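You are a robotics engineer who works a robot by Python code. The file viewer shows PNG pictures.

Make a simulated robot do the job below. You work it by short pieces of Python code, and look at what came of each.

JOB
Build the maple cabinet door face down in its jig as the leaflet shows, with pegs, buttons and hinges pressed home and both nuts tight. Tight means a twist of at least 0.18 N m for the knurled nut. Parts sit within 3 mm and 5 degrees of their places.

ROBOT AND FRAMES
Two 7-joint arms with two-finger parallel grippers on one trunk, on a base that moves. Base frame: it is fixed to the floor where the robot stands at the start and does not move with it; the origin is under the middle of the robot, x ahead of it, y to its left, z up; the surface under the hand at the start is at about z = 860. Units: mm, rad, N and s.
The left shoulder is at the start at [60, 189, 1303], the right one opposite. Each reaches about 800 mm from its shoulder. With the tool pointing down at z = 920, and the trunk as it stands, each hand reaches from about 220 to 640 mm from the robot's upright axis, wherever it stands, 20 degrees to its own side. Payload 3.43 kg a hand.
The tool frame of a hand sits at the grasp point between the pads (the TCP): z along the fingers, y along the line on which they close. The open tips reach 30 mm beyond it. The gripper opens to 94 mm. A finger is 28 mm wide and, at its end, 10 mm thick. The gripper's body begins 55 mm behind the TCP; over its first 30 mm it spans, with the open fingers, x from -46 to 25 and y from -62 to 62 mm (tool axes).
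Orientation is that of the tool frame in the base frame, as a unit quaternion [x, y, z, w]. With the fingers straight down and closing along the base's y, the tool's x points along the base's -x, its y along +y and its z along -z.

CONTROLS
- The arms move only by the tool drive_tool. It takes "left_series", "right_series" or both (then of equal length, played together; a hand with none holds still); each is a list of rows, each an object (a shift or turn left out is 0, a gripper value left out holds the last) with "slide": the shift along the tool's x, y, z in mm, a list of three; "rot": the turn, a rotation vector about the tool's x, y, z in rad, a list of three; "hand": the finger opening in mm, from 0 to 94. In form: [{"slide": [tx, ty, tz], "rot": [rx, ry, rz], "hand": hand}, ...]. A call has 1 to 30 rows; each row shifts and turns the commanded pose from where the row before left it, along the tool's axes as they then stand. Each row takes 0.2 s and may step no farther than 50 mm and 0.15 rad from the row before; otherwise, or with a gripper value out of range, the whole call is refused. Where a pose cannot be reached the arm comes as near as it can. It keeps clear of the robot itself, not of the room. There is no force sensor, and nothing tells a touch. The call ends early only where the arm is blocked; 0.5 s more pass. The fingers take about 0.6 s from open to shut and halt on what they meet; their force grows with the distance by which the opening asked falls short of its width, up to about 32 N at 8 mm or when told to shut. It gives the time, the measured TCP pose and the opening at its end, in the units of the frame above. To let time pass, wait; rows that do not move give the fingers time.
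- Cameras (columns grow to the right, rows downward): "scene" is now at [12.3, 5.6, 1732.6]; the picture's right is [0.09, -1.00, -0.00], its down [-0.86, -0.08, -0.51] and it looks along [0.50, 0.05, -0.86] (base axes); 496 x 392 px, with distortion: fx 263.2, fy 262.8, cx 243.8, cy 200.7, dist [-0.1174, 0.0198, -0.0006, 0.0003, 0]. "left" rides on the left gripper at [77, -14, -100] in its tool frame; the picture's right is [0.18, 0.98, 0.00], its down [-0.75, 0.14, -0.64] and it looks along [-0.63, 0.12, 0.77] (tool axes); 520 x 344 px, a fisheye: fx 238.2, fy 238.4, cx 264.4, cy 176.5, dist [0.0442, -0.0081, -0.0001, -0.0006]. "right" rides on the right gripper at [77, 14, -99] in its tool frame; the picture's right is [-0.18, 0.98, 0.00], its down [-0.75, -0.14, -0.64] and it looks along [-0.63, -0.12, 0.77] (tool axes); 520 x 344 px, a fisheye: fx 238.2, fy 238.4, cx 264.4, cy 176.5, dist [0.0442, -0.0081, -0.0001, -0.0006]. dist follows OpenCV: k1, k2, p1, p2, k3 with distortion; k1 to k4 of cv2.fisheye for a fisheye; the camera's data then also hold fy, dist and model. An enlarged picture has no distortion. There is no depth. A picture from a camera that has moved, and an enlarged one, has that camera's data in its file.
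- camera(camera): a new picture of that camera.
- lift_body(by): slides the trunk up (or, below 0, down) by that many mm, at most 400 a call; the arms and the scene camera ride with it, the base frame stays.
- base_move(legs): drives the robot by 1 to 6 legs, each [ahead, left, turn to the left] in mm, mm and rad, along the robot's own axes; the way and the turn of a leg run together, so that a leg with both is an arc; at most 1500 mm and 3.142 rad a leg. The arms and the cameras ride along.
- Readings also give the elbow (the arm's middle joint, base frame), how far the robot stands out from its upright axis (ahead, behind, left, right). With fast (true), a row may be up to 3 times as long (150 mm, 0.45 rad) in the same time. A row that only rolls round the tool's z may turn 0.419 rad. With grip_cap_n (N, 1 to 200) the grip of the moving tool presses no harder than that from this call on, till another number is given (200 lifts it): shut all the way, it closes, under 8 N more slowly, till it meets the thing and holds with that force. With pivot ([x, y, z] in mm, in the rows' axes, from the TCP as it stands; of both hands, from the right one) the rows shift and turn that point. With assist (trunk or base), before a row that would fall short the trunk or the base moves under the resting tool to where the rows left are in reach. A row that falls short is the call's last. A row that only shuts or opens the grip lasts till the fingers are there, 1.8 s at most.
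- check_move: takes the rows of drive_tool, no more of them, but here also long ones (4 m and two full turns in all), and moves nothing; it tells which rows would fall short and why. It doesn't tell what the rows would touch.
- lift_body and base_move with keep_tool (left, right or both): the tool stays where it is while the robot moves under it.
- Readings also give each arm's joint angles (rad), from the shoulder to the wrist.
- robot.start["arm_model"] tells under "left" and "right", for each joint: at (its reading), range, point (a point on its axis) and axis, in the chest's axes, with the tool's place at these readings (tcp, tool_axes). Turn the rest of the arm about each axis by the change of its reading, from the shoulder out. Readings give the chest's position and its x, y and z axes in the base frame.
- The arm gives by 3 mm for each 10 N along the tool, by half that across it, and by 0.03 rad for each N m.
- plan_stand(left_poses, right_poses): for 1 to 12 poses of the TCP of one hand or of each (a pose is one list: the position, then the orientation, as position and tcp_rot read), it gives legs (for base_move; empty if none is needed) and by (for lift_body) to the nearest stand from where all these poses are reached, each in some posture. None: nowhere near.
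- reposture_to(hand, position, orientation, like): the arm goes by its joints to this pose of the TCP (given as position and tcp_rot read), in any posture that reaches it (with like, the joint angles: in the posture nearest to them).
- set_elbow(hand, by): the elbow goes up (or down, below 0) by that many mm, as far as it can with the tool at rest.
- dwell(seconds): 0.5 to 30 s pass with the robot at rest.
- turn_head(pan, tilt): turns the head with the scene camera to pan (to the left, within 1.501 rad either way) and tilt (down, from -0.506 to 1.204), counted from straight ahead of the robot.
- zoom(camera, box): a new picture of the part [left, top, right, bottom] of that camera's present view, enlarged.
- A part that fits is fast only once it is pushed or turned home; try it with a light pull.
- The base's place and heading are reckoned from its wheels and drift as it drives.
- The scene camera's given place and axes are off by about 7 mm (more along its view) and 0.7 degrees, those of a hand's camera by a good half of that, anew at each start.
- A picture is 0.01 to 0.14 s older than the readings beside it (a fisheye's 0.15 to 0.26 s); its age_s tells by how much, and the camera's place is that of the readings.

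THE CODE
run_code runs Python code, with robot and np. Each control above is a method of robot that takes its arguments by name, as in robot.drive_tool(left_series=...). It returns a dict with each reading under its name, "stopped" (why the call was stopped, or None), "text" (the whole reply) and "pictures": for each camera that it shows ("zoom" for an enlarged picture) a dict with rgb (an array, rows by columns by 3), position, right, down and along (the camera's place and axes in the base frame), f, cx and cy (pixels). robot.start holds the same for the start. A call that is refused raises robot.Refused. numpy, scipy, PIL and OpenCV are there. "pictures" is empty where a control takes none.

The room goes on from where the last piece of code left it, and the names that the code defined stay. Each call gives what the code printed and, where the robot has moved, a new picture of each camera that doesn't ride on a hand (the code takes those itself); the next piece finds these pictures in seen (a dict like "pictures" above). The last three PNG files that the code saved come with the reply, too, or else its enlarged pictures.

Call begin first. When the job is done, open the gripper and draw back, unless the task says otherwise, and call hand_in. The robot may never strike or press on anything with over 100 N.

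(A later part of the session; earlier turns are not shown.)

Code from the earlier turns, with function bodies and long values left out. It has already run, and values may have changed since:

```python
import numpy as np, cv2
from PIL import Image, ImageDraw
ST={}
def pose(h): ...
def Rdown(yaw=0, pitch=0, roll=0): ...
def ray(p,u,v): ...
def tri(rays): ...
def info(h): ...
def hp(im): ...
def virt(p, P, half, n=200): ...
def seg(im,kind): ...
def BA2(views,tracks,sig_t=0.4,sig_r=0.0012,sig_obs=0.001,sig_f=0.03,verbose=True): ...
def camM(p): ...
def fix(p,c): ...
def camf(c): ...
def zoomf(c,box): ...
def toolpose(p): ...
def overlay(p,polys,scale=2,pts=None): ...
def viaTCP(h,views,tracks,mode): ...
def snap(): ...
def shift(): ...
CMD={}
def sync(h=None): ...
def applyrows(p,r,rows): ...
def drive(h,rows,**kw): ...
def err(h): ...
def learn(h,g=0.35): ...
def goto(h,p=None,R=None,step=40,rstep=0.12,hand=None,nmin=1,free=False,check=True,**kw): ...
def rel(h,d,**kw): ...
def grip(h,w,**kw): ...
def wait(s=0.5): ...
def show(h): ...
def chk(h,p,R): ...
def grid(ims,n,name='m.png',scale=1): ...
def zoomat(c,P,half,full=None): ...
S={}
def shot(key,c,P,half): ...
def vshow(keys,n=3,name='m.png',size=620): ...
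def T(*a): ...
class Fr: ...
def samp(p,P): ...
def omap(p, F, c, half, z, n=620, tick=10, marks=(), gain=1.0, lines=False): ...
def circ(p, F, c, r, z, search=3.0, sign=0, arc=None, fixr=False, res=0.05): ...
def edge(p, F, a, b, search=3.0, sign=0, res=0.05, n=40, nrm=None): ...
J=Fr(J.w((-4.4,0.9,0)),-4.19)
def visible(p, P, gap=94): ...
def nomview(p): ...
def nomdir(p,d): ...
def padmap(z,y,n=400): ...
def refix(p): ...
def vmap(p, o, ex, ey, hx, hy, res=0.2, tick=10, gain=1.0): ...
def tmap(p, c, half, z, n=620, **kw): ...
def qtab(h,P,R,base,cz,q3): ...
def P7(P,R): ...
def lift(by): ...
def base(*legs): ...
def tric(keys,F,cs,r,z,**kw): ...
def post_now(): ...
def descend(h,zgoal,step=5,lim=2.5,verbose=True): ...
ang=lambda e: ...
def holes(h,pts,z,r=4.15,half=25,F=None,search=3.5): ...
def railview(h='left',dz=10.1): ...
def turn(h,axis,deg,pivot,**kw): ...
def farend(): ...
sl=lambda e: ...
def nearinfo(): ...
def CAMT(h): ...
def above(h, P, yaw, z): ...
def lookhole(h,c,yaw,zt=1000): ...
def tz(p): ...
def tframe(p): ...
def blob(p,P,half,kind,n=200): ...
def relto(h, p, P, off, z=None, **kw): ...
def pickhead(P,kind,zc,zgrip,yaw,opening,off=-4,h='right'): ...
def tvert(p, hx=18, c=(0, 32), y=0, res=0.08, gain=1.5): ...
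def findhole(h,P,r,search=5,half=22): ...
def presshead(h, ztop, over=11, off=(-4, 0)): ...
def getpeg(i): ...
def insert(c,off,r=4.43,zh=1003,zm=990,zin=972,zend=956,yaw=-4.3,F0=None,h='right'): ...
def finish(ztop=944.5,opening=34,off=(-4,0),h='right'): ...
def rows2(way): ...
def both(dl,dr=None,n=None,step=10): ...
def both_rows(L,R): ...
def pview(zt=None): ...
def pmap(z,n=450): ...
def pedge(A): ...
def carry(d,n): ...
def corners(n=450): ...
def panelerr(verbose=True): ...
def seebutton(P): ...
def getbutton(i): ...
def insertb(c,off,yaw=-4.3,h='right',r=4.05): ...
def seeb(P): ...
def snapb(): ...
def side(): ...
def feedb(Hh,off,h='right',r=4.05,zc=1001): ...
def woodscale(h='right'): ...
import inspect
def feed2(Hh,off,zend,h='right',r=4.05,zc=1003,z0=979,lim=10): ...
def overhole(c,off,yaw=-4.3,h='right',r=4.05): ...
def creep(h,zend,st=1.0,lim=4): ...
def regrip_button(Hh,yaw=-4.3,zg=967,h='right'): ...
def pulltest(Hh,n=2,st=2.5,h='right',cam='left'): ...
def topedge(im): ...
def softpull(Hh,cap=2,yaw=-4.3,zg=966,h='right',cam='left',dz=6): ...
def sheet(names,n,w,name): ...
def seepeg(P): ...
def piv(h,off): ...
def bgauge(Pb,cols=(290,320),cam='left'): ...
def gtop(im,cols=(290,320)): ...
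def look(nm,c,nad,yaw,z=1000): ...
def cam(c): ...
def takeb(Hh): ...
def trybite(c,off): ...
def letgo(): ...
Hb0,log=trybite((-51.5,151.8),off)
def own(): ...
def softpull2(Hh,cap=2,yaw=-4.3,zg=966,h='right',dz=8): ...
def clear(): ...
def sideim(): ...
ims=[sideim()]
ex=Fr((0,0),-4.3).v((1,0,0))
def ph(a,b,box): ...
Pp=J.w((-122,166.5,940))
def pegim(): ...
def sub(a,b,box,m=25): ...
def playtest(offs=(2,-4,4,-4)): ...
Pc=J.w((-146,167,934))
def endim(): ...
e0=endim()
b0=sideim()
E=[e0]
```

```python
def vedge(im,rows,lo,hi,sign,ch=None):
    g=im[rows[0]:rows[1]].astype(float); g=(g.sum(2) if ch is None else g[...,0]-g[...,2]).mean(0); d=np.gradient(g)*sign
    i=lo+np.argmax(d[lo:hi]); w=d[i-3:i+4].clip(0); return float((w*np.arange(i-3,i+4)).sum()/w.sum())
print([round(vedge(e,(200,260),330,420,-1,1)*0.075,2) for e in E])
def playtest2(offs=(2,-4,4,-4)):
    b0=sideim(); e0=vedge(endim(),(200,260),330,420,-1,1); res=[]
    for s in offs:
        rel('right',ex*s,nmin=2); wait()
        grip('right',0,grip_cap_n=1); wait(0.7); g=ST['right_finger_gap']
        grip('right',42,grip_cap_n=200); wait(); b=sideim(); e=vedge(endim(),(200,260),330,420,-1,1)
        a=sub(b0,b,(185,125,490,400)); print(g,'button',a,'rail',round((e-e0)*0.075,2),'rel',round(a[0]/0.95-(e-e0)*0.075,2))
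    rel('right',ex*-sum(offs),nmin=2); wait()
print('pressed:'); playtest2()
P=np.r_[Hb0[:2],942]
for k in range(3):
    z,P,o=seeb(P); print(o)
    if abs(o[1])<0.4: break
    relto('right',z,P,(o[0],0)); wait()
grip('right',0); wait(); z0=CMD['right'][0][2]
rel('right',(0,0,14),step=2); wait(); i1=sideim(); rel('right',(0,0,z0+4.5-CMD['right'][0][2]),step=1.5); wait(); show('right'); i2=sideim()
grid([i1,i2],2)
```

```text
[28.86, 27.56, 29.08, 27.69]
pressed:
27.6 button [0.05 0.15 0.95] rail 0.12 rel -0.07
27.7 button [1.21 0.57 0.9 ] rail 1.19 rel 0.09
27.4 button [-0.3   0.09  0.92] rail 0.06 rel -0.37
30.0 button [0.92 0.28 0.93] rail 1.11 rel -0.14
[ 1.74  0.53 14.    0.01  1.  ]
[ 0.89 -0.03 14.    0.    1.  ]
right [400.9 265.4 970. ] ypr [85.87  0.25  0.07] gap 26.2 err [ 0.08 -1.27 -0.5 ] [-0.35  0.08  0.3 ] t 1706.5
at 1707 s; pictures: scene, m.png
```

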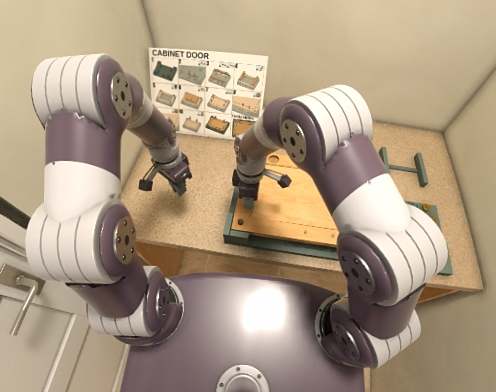

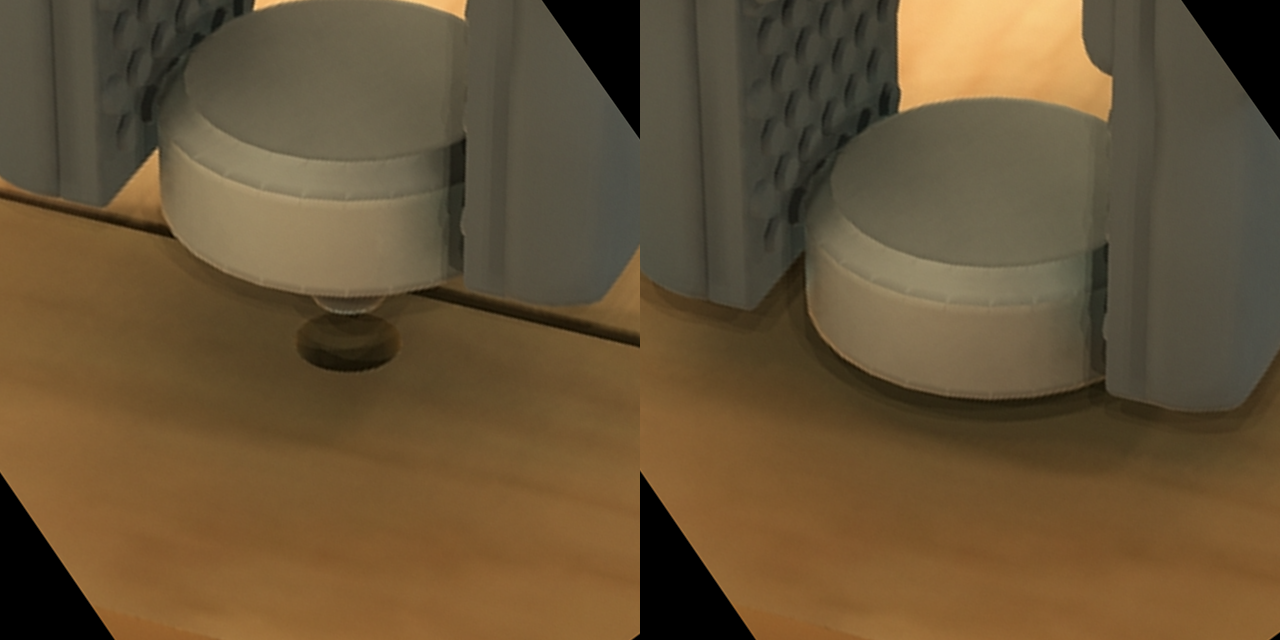

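```python
grip('right',42); wait(); rel('right',(0,0,z0-CMD['right'][0][2]),step=2); wait(); i3=sideim()
print('dropped:'); playtest2()
grid([i3,sideim()],2)
```

```text
dropped:
27.7 button [-1.15 -0.19  0.92] rail -0.97 rel -0.24
27.2 button [ 0.47 -0.    0.86] rail 0.21 rel 0.29
27.2 button [-0.97 -0.32  0.92] rail -0.81 rel -0.21
27.7 button [ 0.28 -0.1   0.68] rail 0.23 rel 0.07
at 1732 s; pictures: scene, m.png
```

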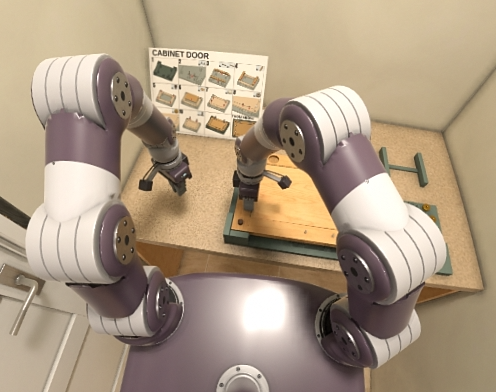

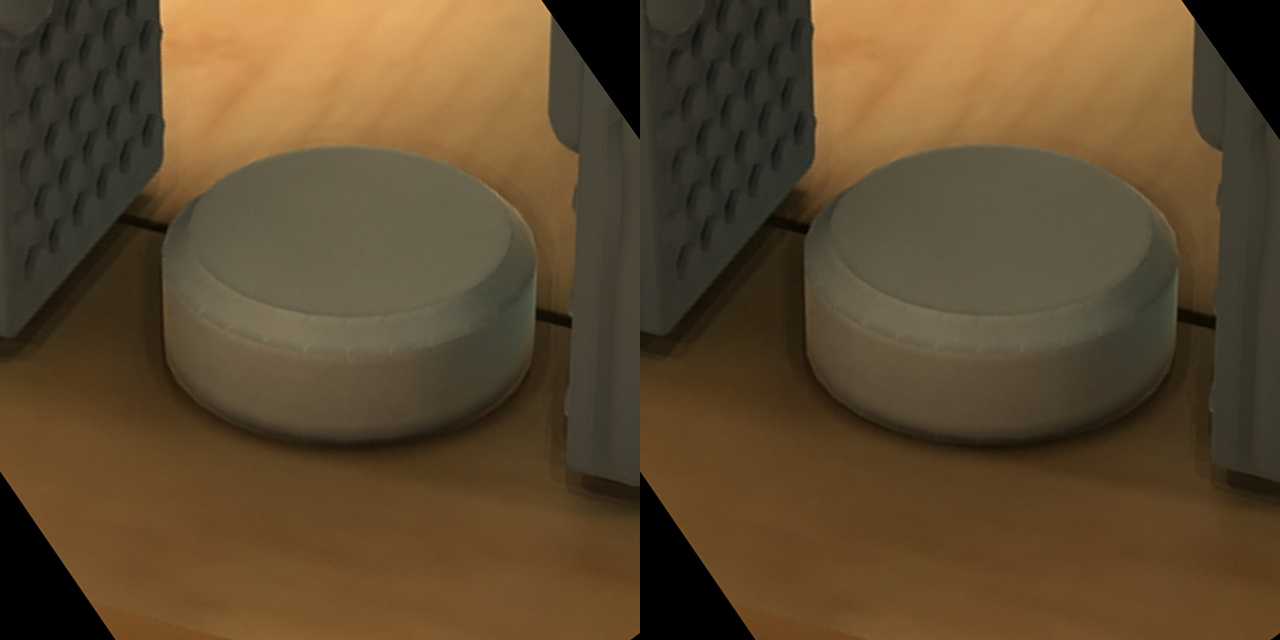

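```python
goto('right',np.r_[CMD['right'][0][:2],1020],step=15,free=True)
goto('left',[350,520,1070],Rdown(0),hand=94,free=True)
goto('right',J.w((-40,50,1020)),Rdown(40),free=True); goto('right',J.w((-40,-100,1020)),Rdown(-4.3),free=True)
off,ims=getbutton(2); print(off)
t,R=pose('right'); z=zoomat('right',t+R.apply([4,0,28]),28); o=circ(z,tframe(z),off,14,tz(z)-24.5,search=3,sign=-1,arc=(-25,45),fixr=True); print(o)
Hb3,log=trybite((46.6,-155.3),(0.5*(off[0]+o[0]),0.1))
grid(ims,3)
```

```text
right [ 322.  -261.3  912.4] ypr [-4.13 -0.23  0.01] gap 36.6 err [ 0.21  1.37 -0.8 ] [ 0.02 -0.1   0.07] t 1746.7
button at [-3.16  0.38 14.    0.01  1.  ]
right [ 322.3 -262.   913.5] ypr [-4.13 -0.23  0.01] gap 26.5 err [0.51 0.67 0.3 ] [ 0.02 -0.1   0.07] t 1747.7
gripped [-3.21 -0.2  14.    0.04  1.  ] 913.6600620919529
right [ 322.2 -263.1 1017.2] ypr [-4.13 -0.23  0.01] gap 26.8 err [ 0.41 -0.43  2.2 ] [ 0.02 -0.1   0.07] t 1750.3
(np.float64(-3.1625947441898044), 0.1)
[-2.94  0.06 14.    0.05  0.89]
right [ 482.5  -45.6 1016.1] ypr [-4.13 -0.23  0.01] gap 26.8 err [1.72 0.72 0.64] [-0.01 -0.15  0.11] t 1752.8
   q [0.232, 0.487, 0.456, 1.443, 0.0, 0.75, -0.168] elbow [271.4, 2.2, 1393.8] chest [1.6, 246.9, 1188.9] out [533.0, 230.0, 337.0, 338.0]
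hole [-6.13 -1.45  4.05  0.05  1.  ]
in J [  47.11 -155.91  934.  ]
  hole [-2.12  0.24  4.05  0.    1.  ]
  hole [-2.13  0.54  4.05  0.    1.  ]
  hole [-3.56  0.51  4.05  0.    1.  ]
  hole [-3.27 -0.24  4.05  0.    1.  ]
[(974.8, -1.7), (975.4, 0.4), (972.9, -0.6), (973.7, 1.7), (973.1, 2.6), (969.8, 0.8), (966.8, -0.7), (966.2, 0.2), (965.5, 1.0), (964.8, 1.8), (964.9, 3.4), (964.9, 4.9), (964.9, 6.4), (964.9, 7.9)]
at 1775 s; pictures: scene, m.png
```

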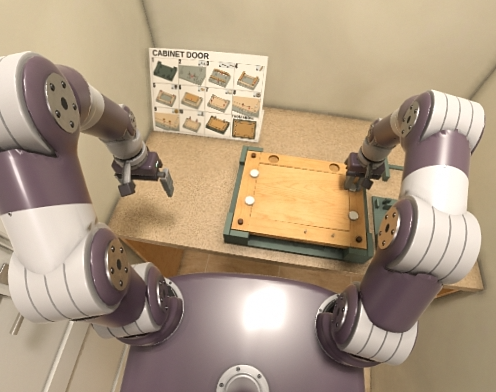

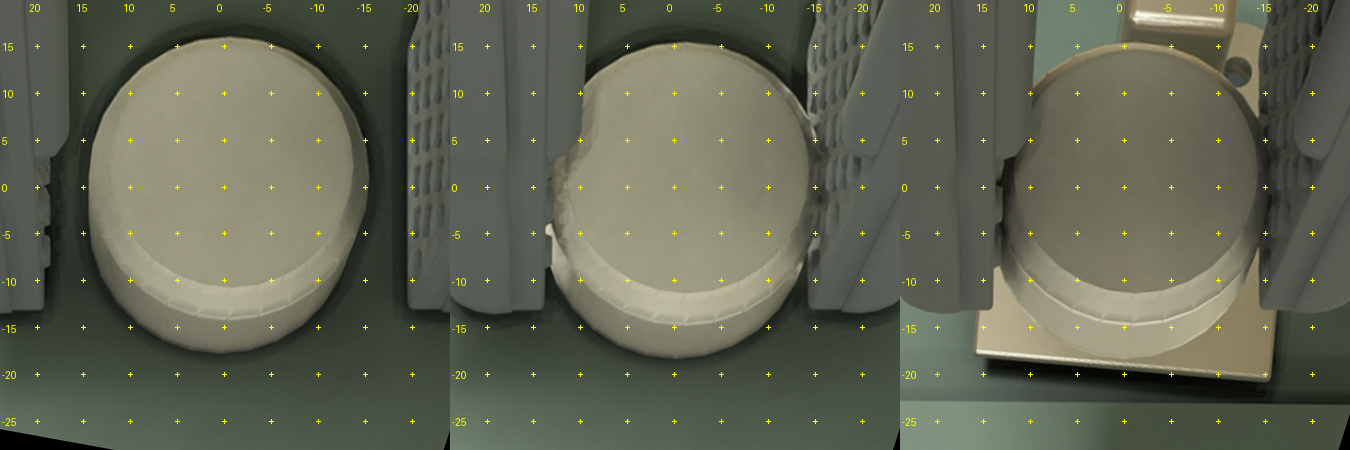

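```python
letgo(); grip('right',94)
HP=np.array([392,-182.5,900.])
def hview(key,P,yaw,dist,z,half=45):
    R=Rdown(yaw); c=R.apply(CAMT('right')); d=Fr((0,0),yaw).v((-dist,0,0))
    goto('right',[P[0]+d[0]-c[0],P[1]+d[1]-c[1],z],R,free=True); wait(); return shot(key,'right',P,half)
z1=hview('h0',HP,-4.3,5,990)
z2=hview('h1',HP,-4.3,110,990)
goto('right',[400,-150,1000],Rdown(-60),free=True)
z3=hview('h2',HP,-94.3,110,990)
goto('right',[400,-150,1000],Rdown(0),free=True); goto('right',[400,-180,1000],Rdown(60),free=True)
z4=hview('h3',HP,110,110,990)
grid([virt(z,HP,42,700)['rgb'] for z in (z1,z2,z3,z4)],2)
```

```text
at 1794 s; pictures: scene, m.png
```

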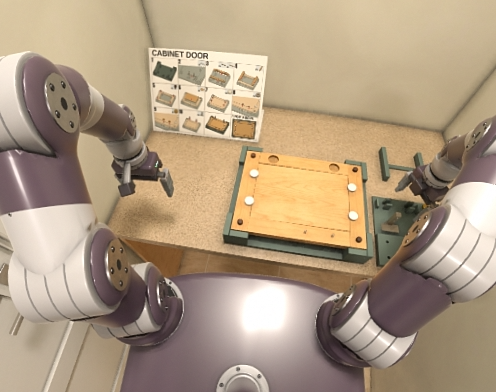

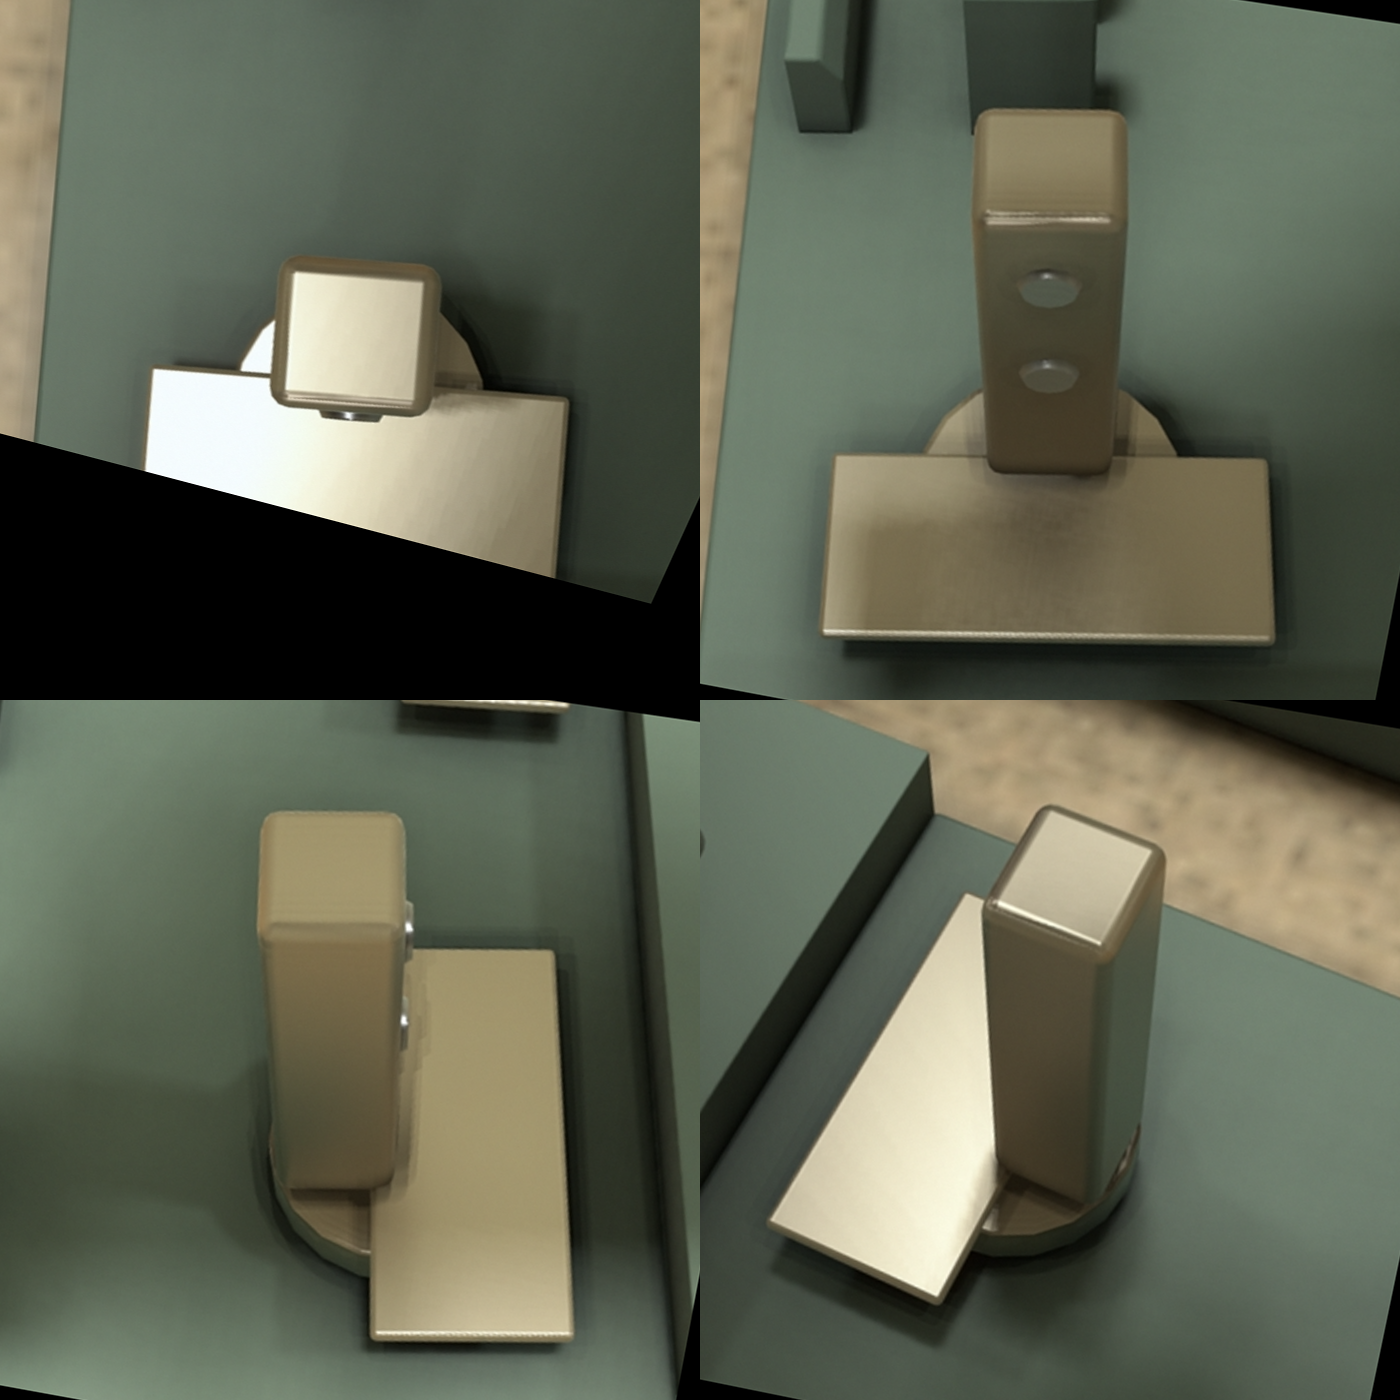

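```python
V=[virt(S[k],HP,42,700) for k in ('h0','h1','h2','h3')]
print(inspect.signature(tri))
def tri2(obs):
    A=np.zeros((3,3)); b=np.zeros(3); L=[]
    for p,(u,v) in obs:
        o,d=ray(p,u,v); d=d/np.linalg.norm(d); M=np.eye(3)-np.outer(d,d); A+=M; b+=M@o; L.append((M,o))
    X=np.linalg.solve(A,b); return X,[round(float(np.linalg.norm(M@(X-o))),2) for M,o in L]
print('FL',tri2([(V[0],(153,367)),(V[1],(134,455)),(V[2],(371,635))]))
print('FR',tri2([(V[0],(569,398)),(V[1],(568,460)),(V[3],(240,599))]))
print('NR',tri2([(V[1],(575,636)),(V[2],(555,251)),(V[3],(70,523))]))
print('NL',tri2([(V[1],(122,631)),(V[2],(573,635)),(V[3],(268,194))]))
print('top',tri2([(V[0],(355,335)),(V[1],(351,163)),(V[2],(333,170)),(V[3],(376,178))]))
```

```text
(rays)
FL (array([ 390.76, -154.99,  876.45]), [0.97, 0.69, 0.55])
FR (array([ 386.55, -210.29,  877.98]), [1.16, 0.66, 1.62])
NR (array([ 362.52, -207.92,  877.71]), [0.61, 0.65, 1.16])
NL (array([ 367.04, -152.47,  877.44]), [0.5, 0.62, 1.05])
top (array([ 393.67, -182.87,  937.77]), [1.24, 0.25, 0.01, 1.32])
at 1794 s; pictures: none, as the robot has not moved
```

```python
HF=Fr((388.65,-182.65),-4.4)
ims=[omap(S[k],HF,(-5,0),36,zz,720,tick=5) for k,zz in (('h0',877.5),('h0',937.8),('h2',877.5),('h3',877.5))]
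grid(ims,2)
```

```text
at 1794 s; pictures: m.png
```

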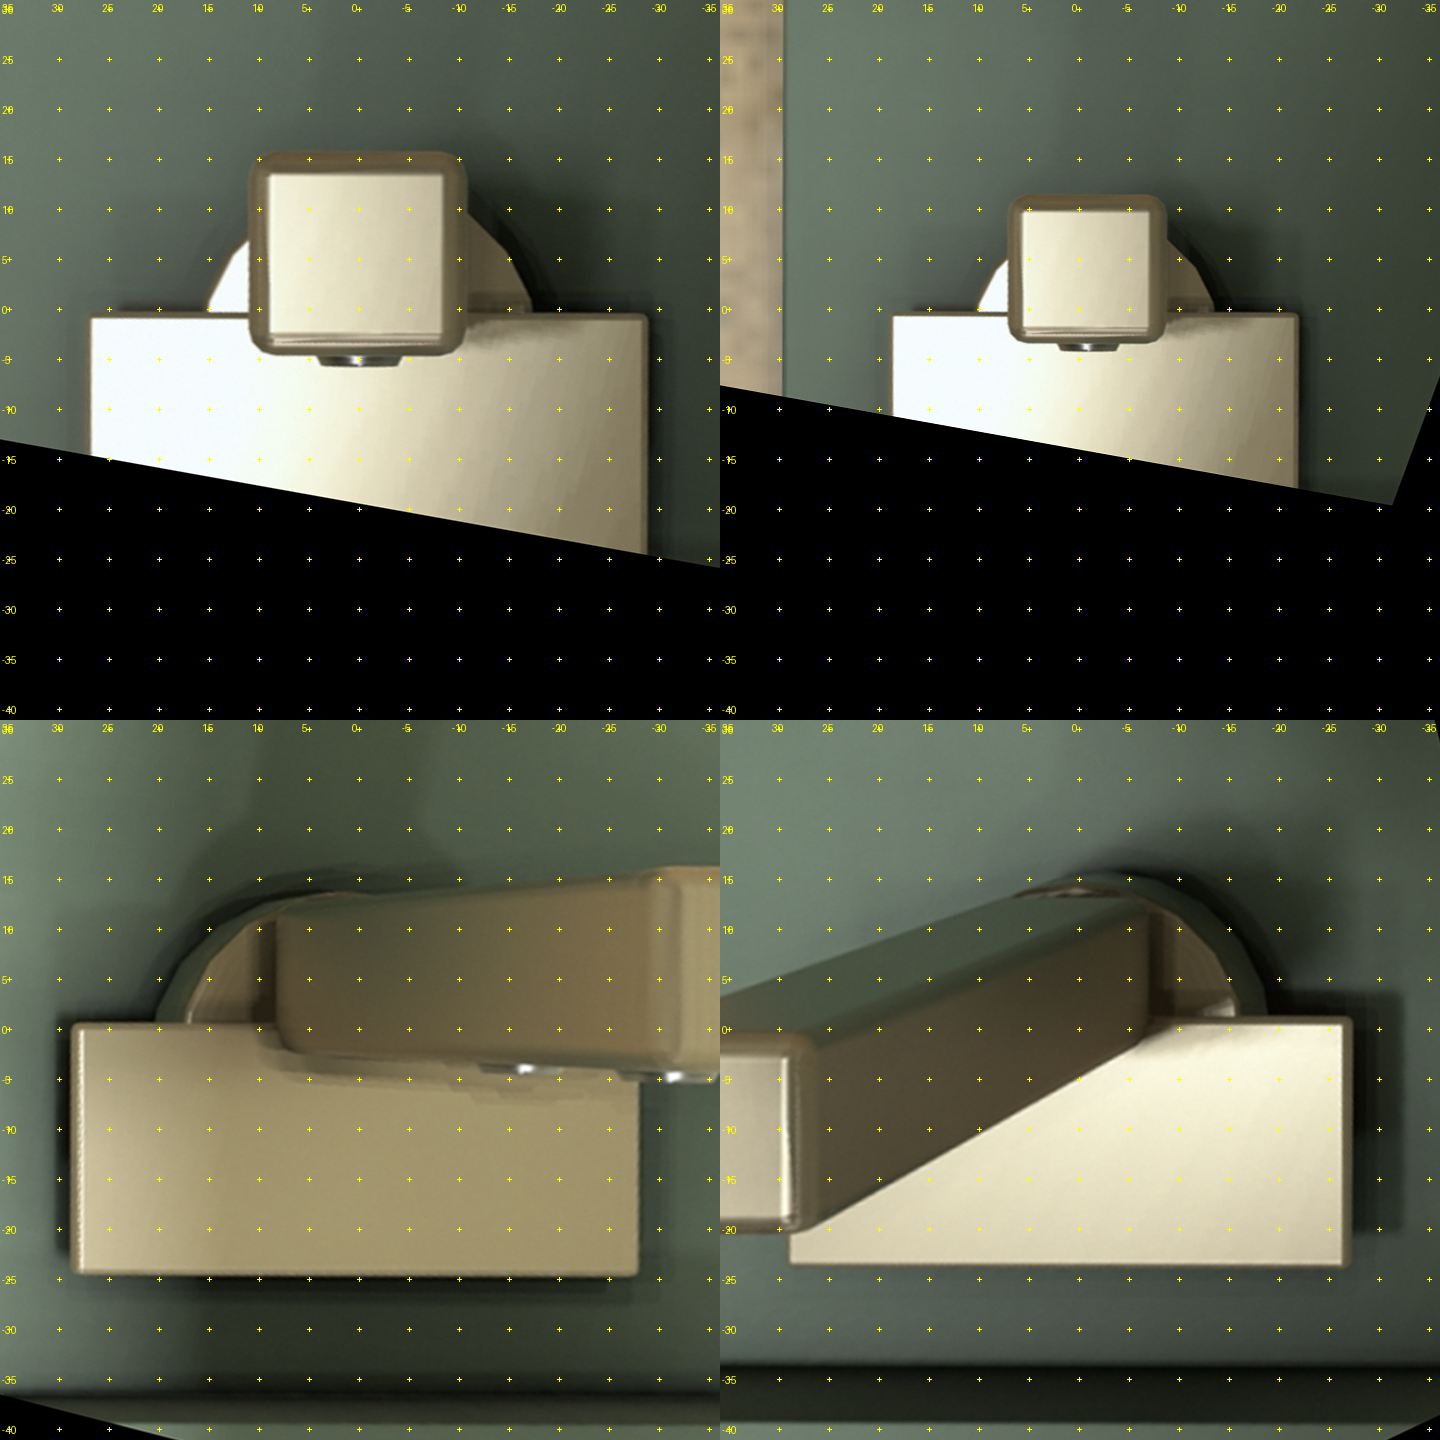

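```python
def flange(z,zf,c=(-4,0),sx=4,sy=4):
    # c: expected cup centre in the TCP frame; returns cup centre and yaw from the flange's near and side edges
    F=tframe(z); xn=c[0]-21.2
    a=edge(z,F,(xn,c[1]-22,zf),(xn,c[1]+22,zf),sx,sign=0,n=30)
    return a
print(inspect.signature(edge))
goto('right',[400,-180,1000],Rdown(50),free=True); goto('right',HF.w((0.4,-0.8,1000)),Rdown(-4.4),hand=40,free=True)
goto('right',HF.w((0.4,-0.8,972)),step=14,free=True); wait()
z=zoomat('right',HF.w((-8,0,885)),48)
goto('right',HF.w((0.4,-0.8,945)),step=9,free=True); wait()
z2=zoomat('right',HF.w((-8,0,885)),48)
grid([tmap(z,(-4,0),36,877.5,720,tick=5),tmap(z2,(-4,0),36,877.5,720,tick=5)],2)
```

```text
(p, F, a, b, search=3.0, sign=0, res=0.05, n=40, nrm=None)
at 1801 s; pictures: scene, m.png
```

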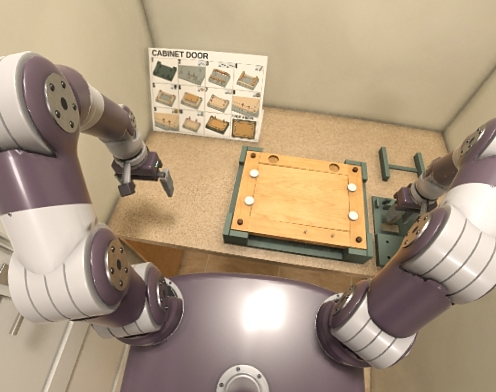

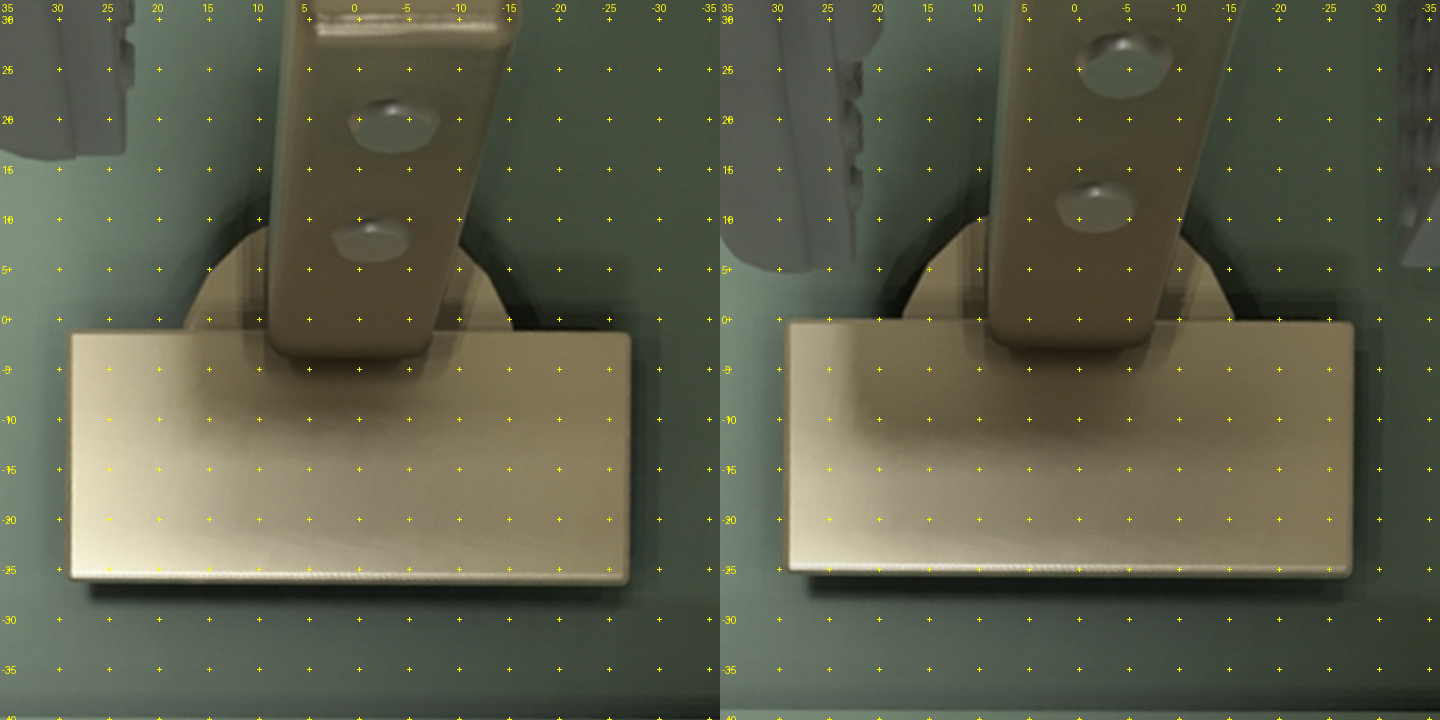

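```python
F=tframe(z2); relto('right',z2,F.w((-0.2,1.0,877.5)),(-0.3,0),915,step=8); wait()
za=zoomat('right',HF.w((-8,0,885)),48); show('right')
grip('right',0); wait(); show('right')
zb=zoomat('right',HF.w((-8,0,885)),48)
grid([tmap(za,(-4,0),36,877.5,720,tick=5),tmap(zb,(-4,0),36,877.5,720,tick=5)],2); print(tz(za),tz(zb))
```

```text
right [ 389.1 -183.1  915.8] ypr [-4.36 -0.01 -0.34] gap 40.7 err [ 0.28 -0.64  0.8 ] [-0.1  -0.04  0.01] t 1802.9
right [ 389.  -182.7  915.7] ypr [-4.36  0.1  -0.35] gap 19.4 err [ 0.18 -0.24  0.7 ] [-0.09  0.08  0.01] t 1803.9
915.7082714602409 915.6190856805017
at 1804 s; pictures: scene, m.png
```

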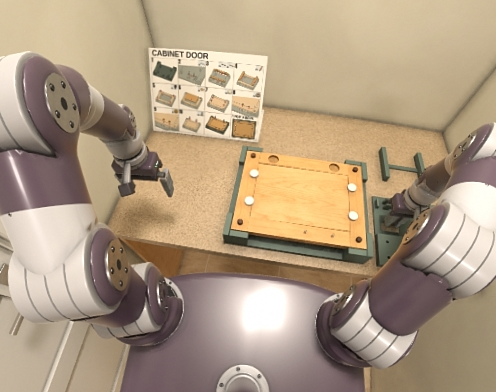

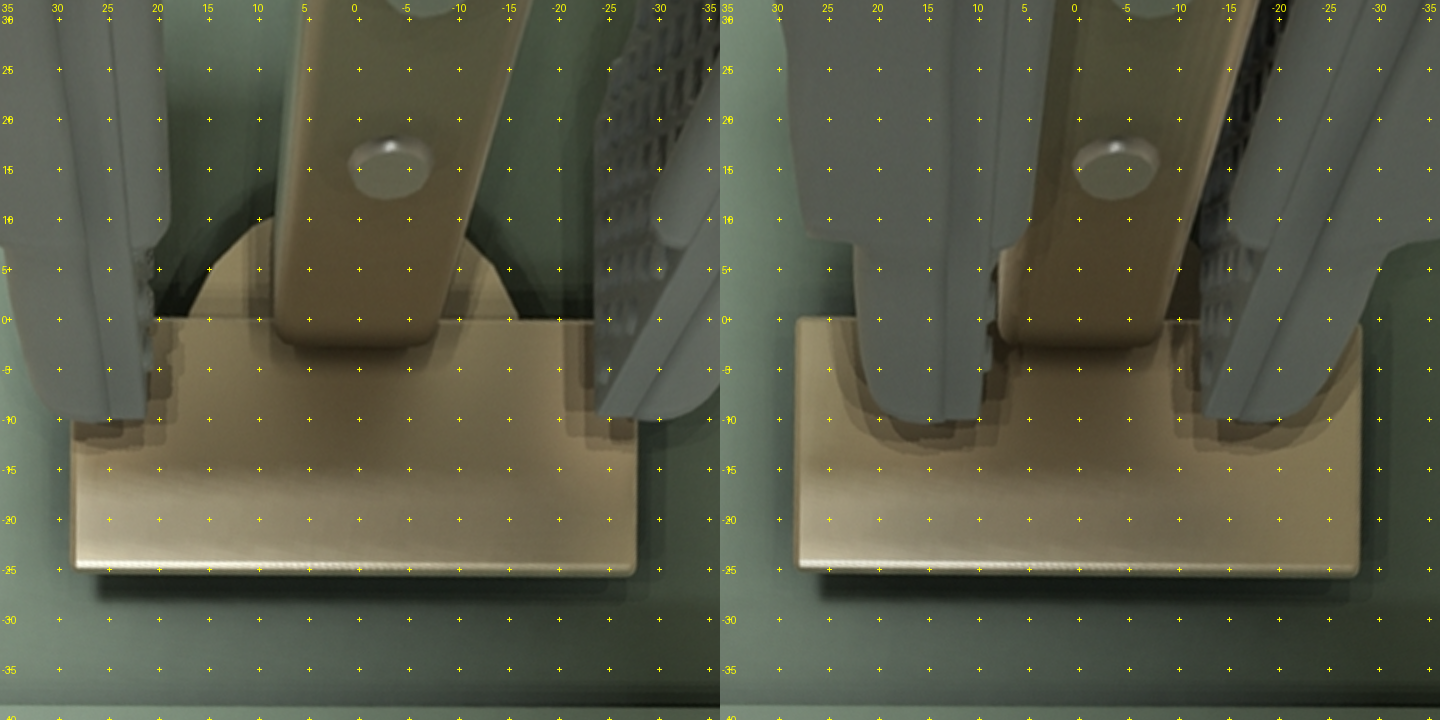

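```python
grip('right',36); wait()
rel('right',HF.v((3.0,0,0))+[0,0,948-CMD['right'][0][2]],step=10); wait()
za=zoomat('right',HF.w((-8,0,885)),48); show('right')
grid([tmap(za,(-4,0),36,877.5,720,tick=5),tmap(za,(-4,0),36,937,720,tick=5)],2)
```

```text
right [ 391.9 -182.6  947.7] ypr [-4.36  0.11 -0.12] gap 36.5 err [ 0.09  0.09 -0.3 ] [0.14 0.07 0.01] t 1806.7
at 1807 s; pictures: scene, m.png
```

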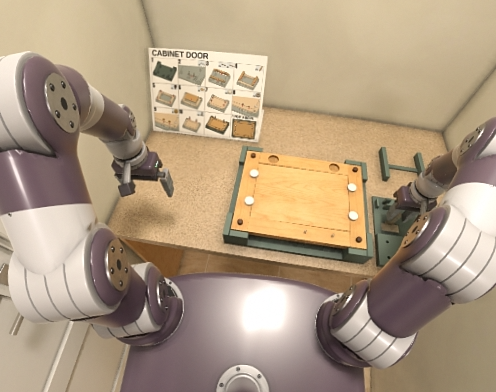

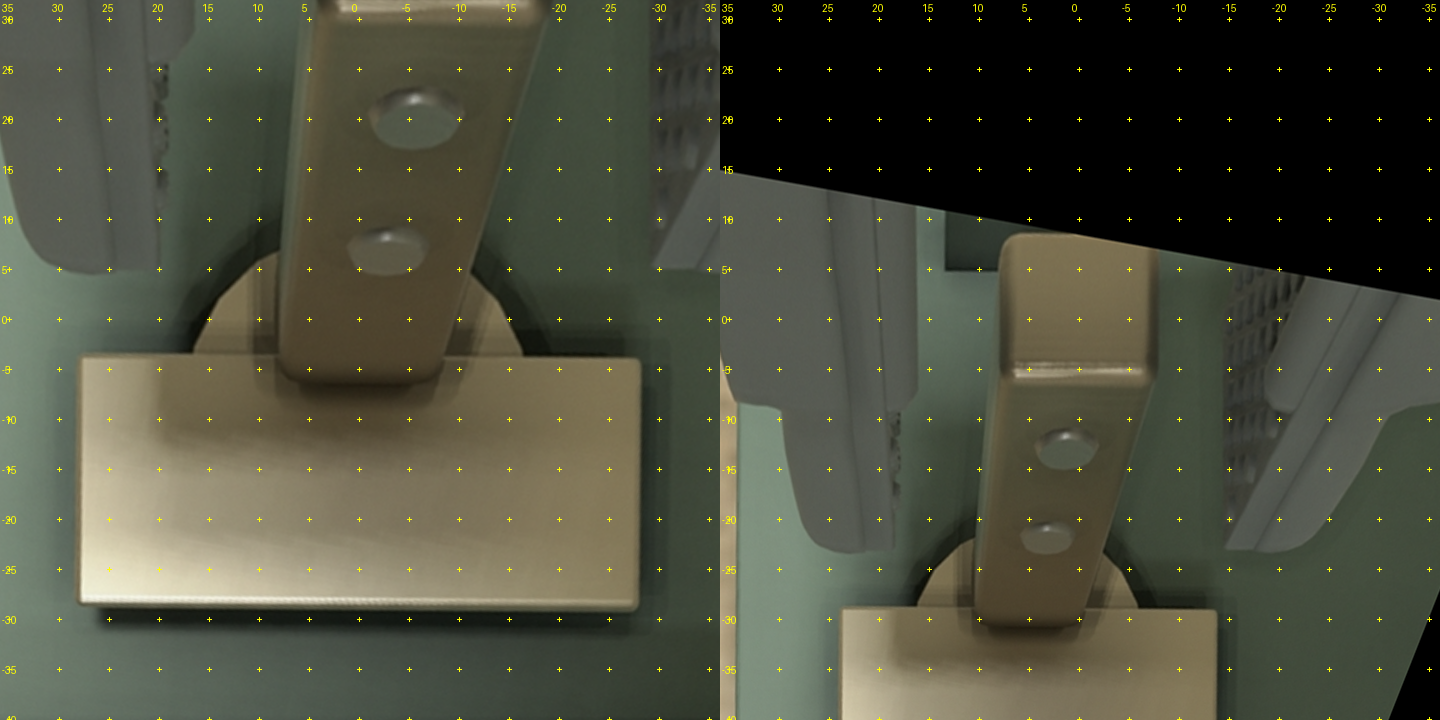

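```python
grip('right',0); wait(); show('right')
zb=zoomat('right',HF.w((-8,0,885)),48); DZF=tz(zb)-877.5; print(DZF)
rel('right',(0,0,12),step=4); goto('right',np.r_[CMD['right'][0][:2],1045],step=25,free=True); wait(); show('right')
def seehinge():
    t,R=pose('right'); z=zoomat('right',t+R.apply([12,0,DZF-8]),48); return z
zc=seehinge()
grid([tmap(zb,(-4,0),36,877.5,720,tick=5),tmap(zc,(-4,0),36,tz(zc)-DZF,720,tick=5)],2)
```

```text
right [ 391.8 -182.3  947.7] ypr [-4.36  0.11 -0.12] gap 15.3 err [-0.01  0.39 -0.3 ] [0.14 0.07 0.01] t 1807.8
69.89016351543387
right [ 391.8 -182.  1046. ] ypr [-4.36  0.11 -0.12] gap 15.3 err [-0.07  0.38  0.58] [0.09 0.05 0.01] t 1810.5
at 1810 s; pictures: scene, m.png
```

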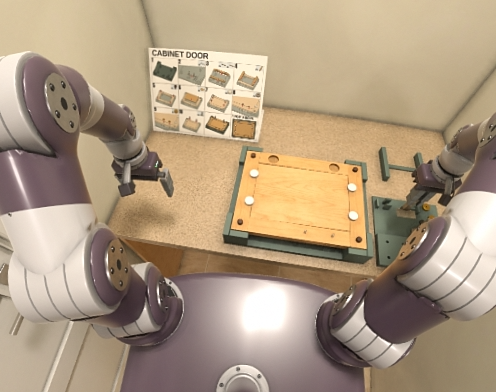

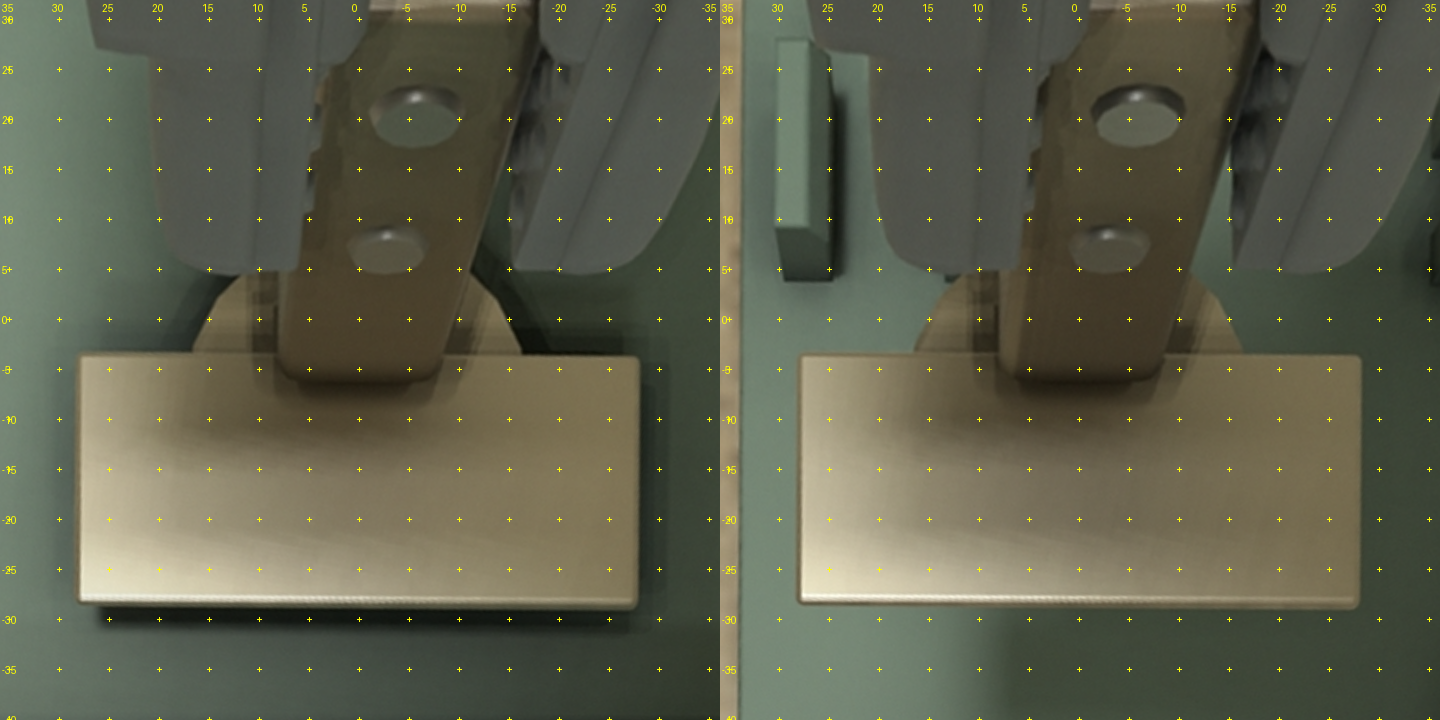

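```python
lift(80); sync('left'); sync('right'); show('left'); show('right'); info('right')
offh=(-7.2,-0.1); yawd=-4.5
PB=J.w((119,-102,934)); Y=Fr(PB,yawd)
goto('right',Y.w((-offh[0],-offh[1],1075)),Rdown(yawd),free=True); wait(); info('right')
z=zoomat('right',PB,40); F=tframe(z); o=circ(z,F,F.l(PB)[:2],17.6,934,search=5,sign=1,fixr=True,arc=(110,250)); print(o)
grid([tmap(z,(-10,0),38,934,760,tick=5,marks=[(o[0],o[1],17.6)])],1)
```

```text
chest [0.1, 245.6, 1265.4] None
left [ 350.3  517.8 1149.6] ypr [-0.23  0.23 -0.23] gap 94.1 err [0. 0. 0.] [0. 0. 0.] t 1812.6
right [ 392.  -181.7 1125.2] ypr [-4.36  0.11 -0.12] gap 15.3 err [0. 0. 0.] [0. 0. 0.] t 1812.6
   q [0.614, 0.387, 0.394, 1.592, -0.005, 0.77, -0.541] elbow [217.1, -55.7, 1499.0] chest [0.1, 245.6, 1265.4] out [451.0, 230.0, 337.0, 478.0]
   q [0.103, 0.803, 0.272, 1.157, 0.0, 0.902, -0.033] elbow [325.9, 27.5, 1423.7] chest [2.3, 246.6, 1266.8] out [612.0, 230.0, 337.0, 290.0]
[-10.32  -3.05  17.6    0.06   0.97]
at 1815 s; pictures: scene, m.png
```

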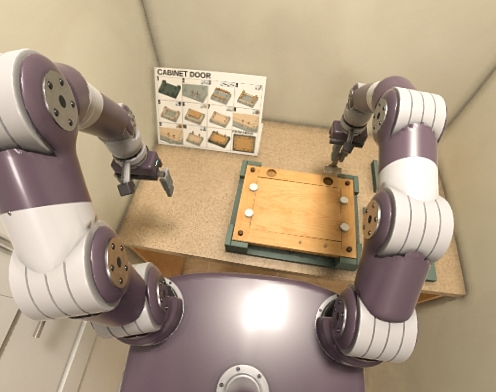

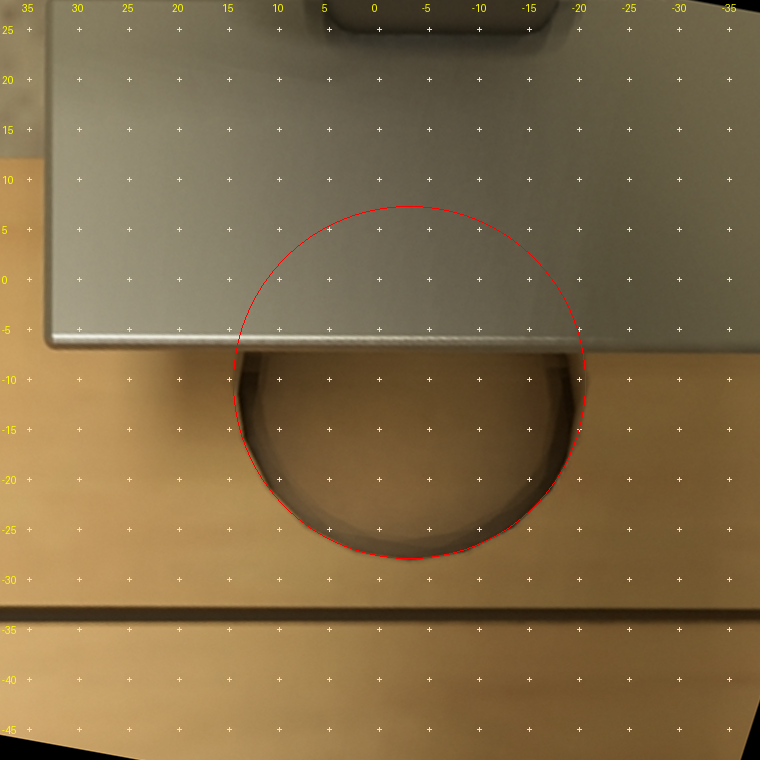

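```python
PB=F.w((o[0],o[1],934)); print(J.l(PB))
goto('left',J.w((60,110,1060)),Rdown(-35),hand=10,free=True); goto('left',J.w((70,90,985)),free=True); wait(); info('left')
def centre_bore(PB,offh,zc,tol=0.5):
    goto('right',np.r_[CMD['right'][0][:2],zc],step=8); wait()
    for k in range(5):
        z=zoomat('right',PB+[-10,0,0],36); F=tframe(z); o=circ(z,F,F.l(PB)[:2],17.6,934,search=3.5,sign=1,fixr=True,arc=(130,230)); print('  bore',o)
        assert o is not None and o[4]>0.6
        PB=F.w((o[0],o[1],934))
        if np.hypot(o[0]-offh[0],o[1]-offh[1])<tol or k==4: break
        relto('right',z,PB,offh); wait()
    return PB,tmap(z,(-10,0),32,934,640,tick=5,marks=[(o[0],o[1],17.6)])
relto('right',z,PB,offh,1060,step=8)
PB,im=centre_bore(PB,offh,1045)
rel('right',(0,0,1020-CMD['right'][0][2]),step=5); wait(); show('right')
def sideh(): return virt(zoomat('left',PB+[0,0,6],40),PB+[0,0,6],36,640)['rgb']
grid([im,sideh()],2)
```

```text
[ 119.34 -104.16  934.  ]
  note: off by [ 0.86  3.93 -1.2 ] [ 0.22 -0.18  0.13]
   q [-0.468, 1.016, 0.297, 1.045, -0.007, 0.777, -0.129] elbow [323.6, 296.6, 1354.8] chest [1.5, 245.3, 1265.0] out [612.0, 230.0, 276.0, 291.0]
  bore [-5.14  1.97 17.6   0.06  0.96]
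  bore [-6.38 -0.32 17.6   0.05  1.  ]
  bore [-8.17 -0.29 17.6   0.05  1.  ]
  bore [-7.4  -0.2  17.6   0.06  1.  ]
right [ 560.2    0.  1020.4] ypr [-4.47 -0.23  0.01] gap 15.3 err [0.53 0.21 0.4 ] [-0.   -0.11  0.02] t 1827.3
at 1827 s; pictures: scene, m.png
```

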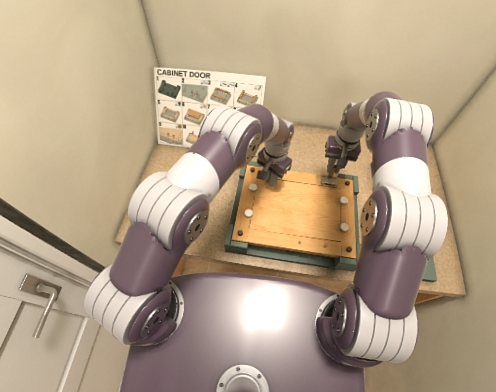

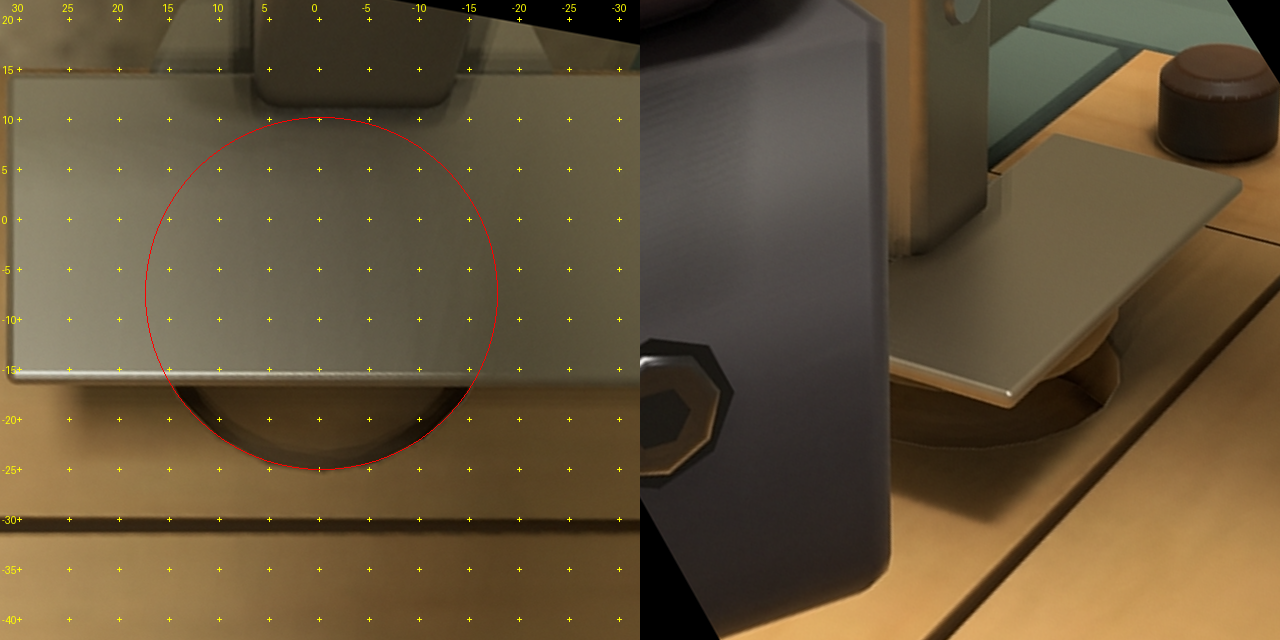

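```python
goto('left',J.w((70,95,985)),Rdown(-22),free=True); wait()
ims=[sideh()]
creep('right',1013,st=1.0,lim=2.6); ims.append(sideh())
if err('right')[0][2]<2.6: creep('right',1010,st=1.0,lim=2.6)
ims.append(sideh()); show('right'); grid(ims,3)
```

```text
[(1018.8, -0.2), (1017.3, -0.7), (1017.6, 0.6), (1015.6, -0.4), (1015.2, 0.2), (1012.7, -1.3), (1012.6, -0.4)]
[(1010.8, -1.2), (1010.3, -0.7), (1009.2, -0.8)]
right [ 559.4    0.  1009.2] ypr [-4.47 -0.23  0.01] gap 15.2 err [-0.27  0.21 -0.8 ] [-0.   -0.11  0.02] t 1840.3
at 1840 s; pictures: scene, m.png
```

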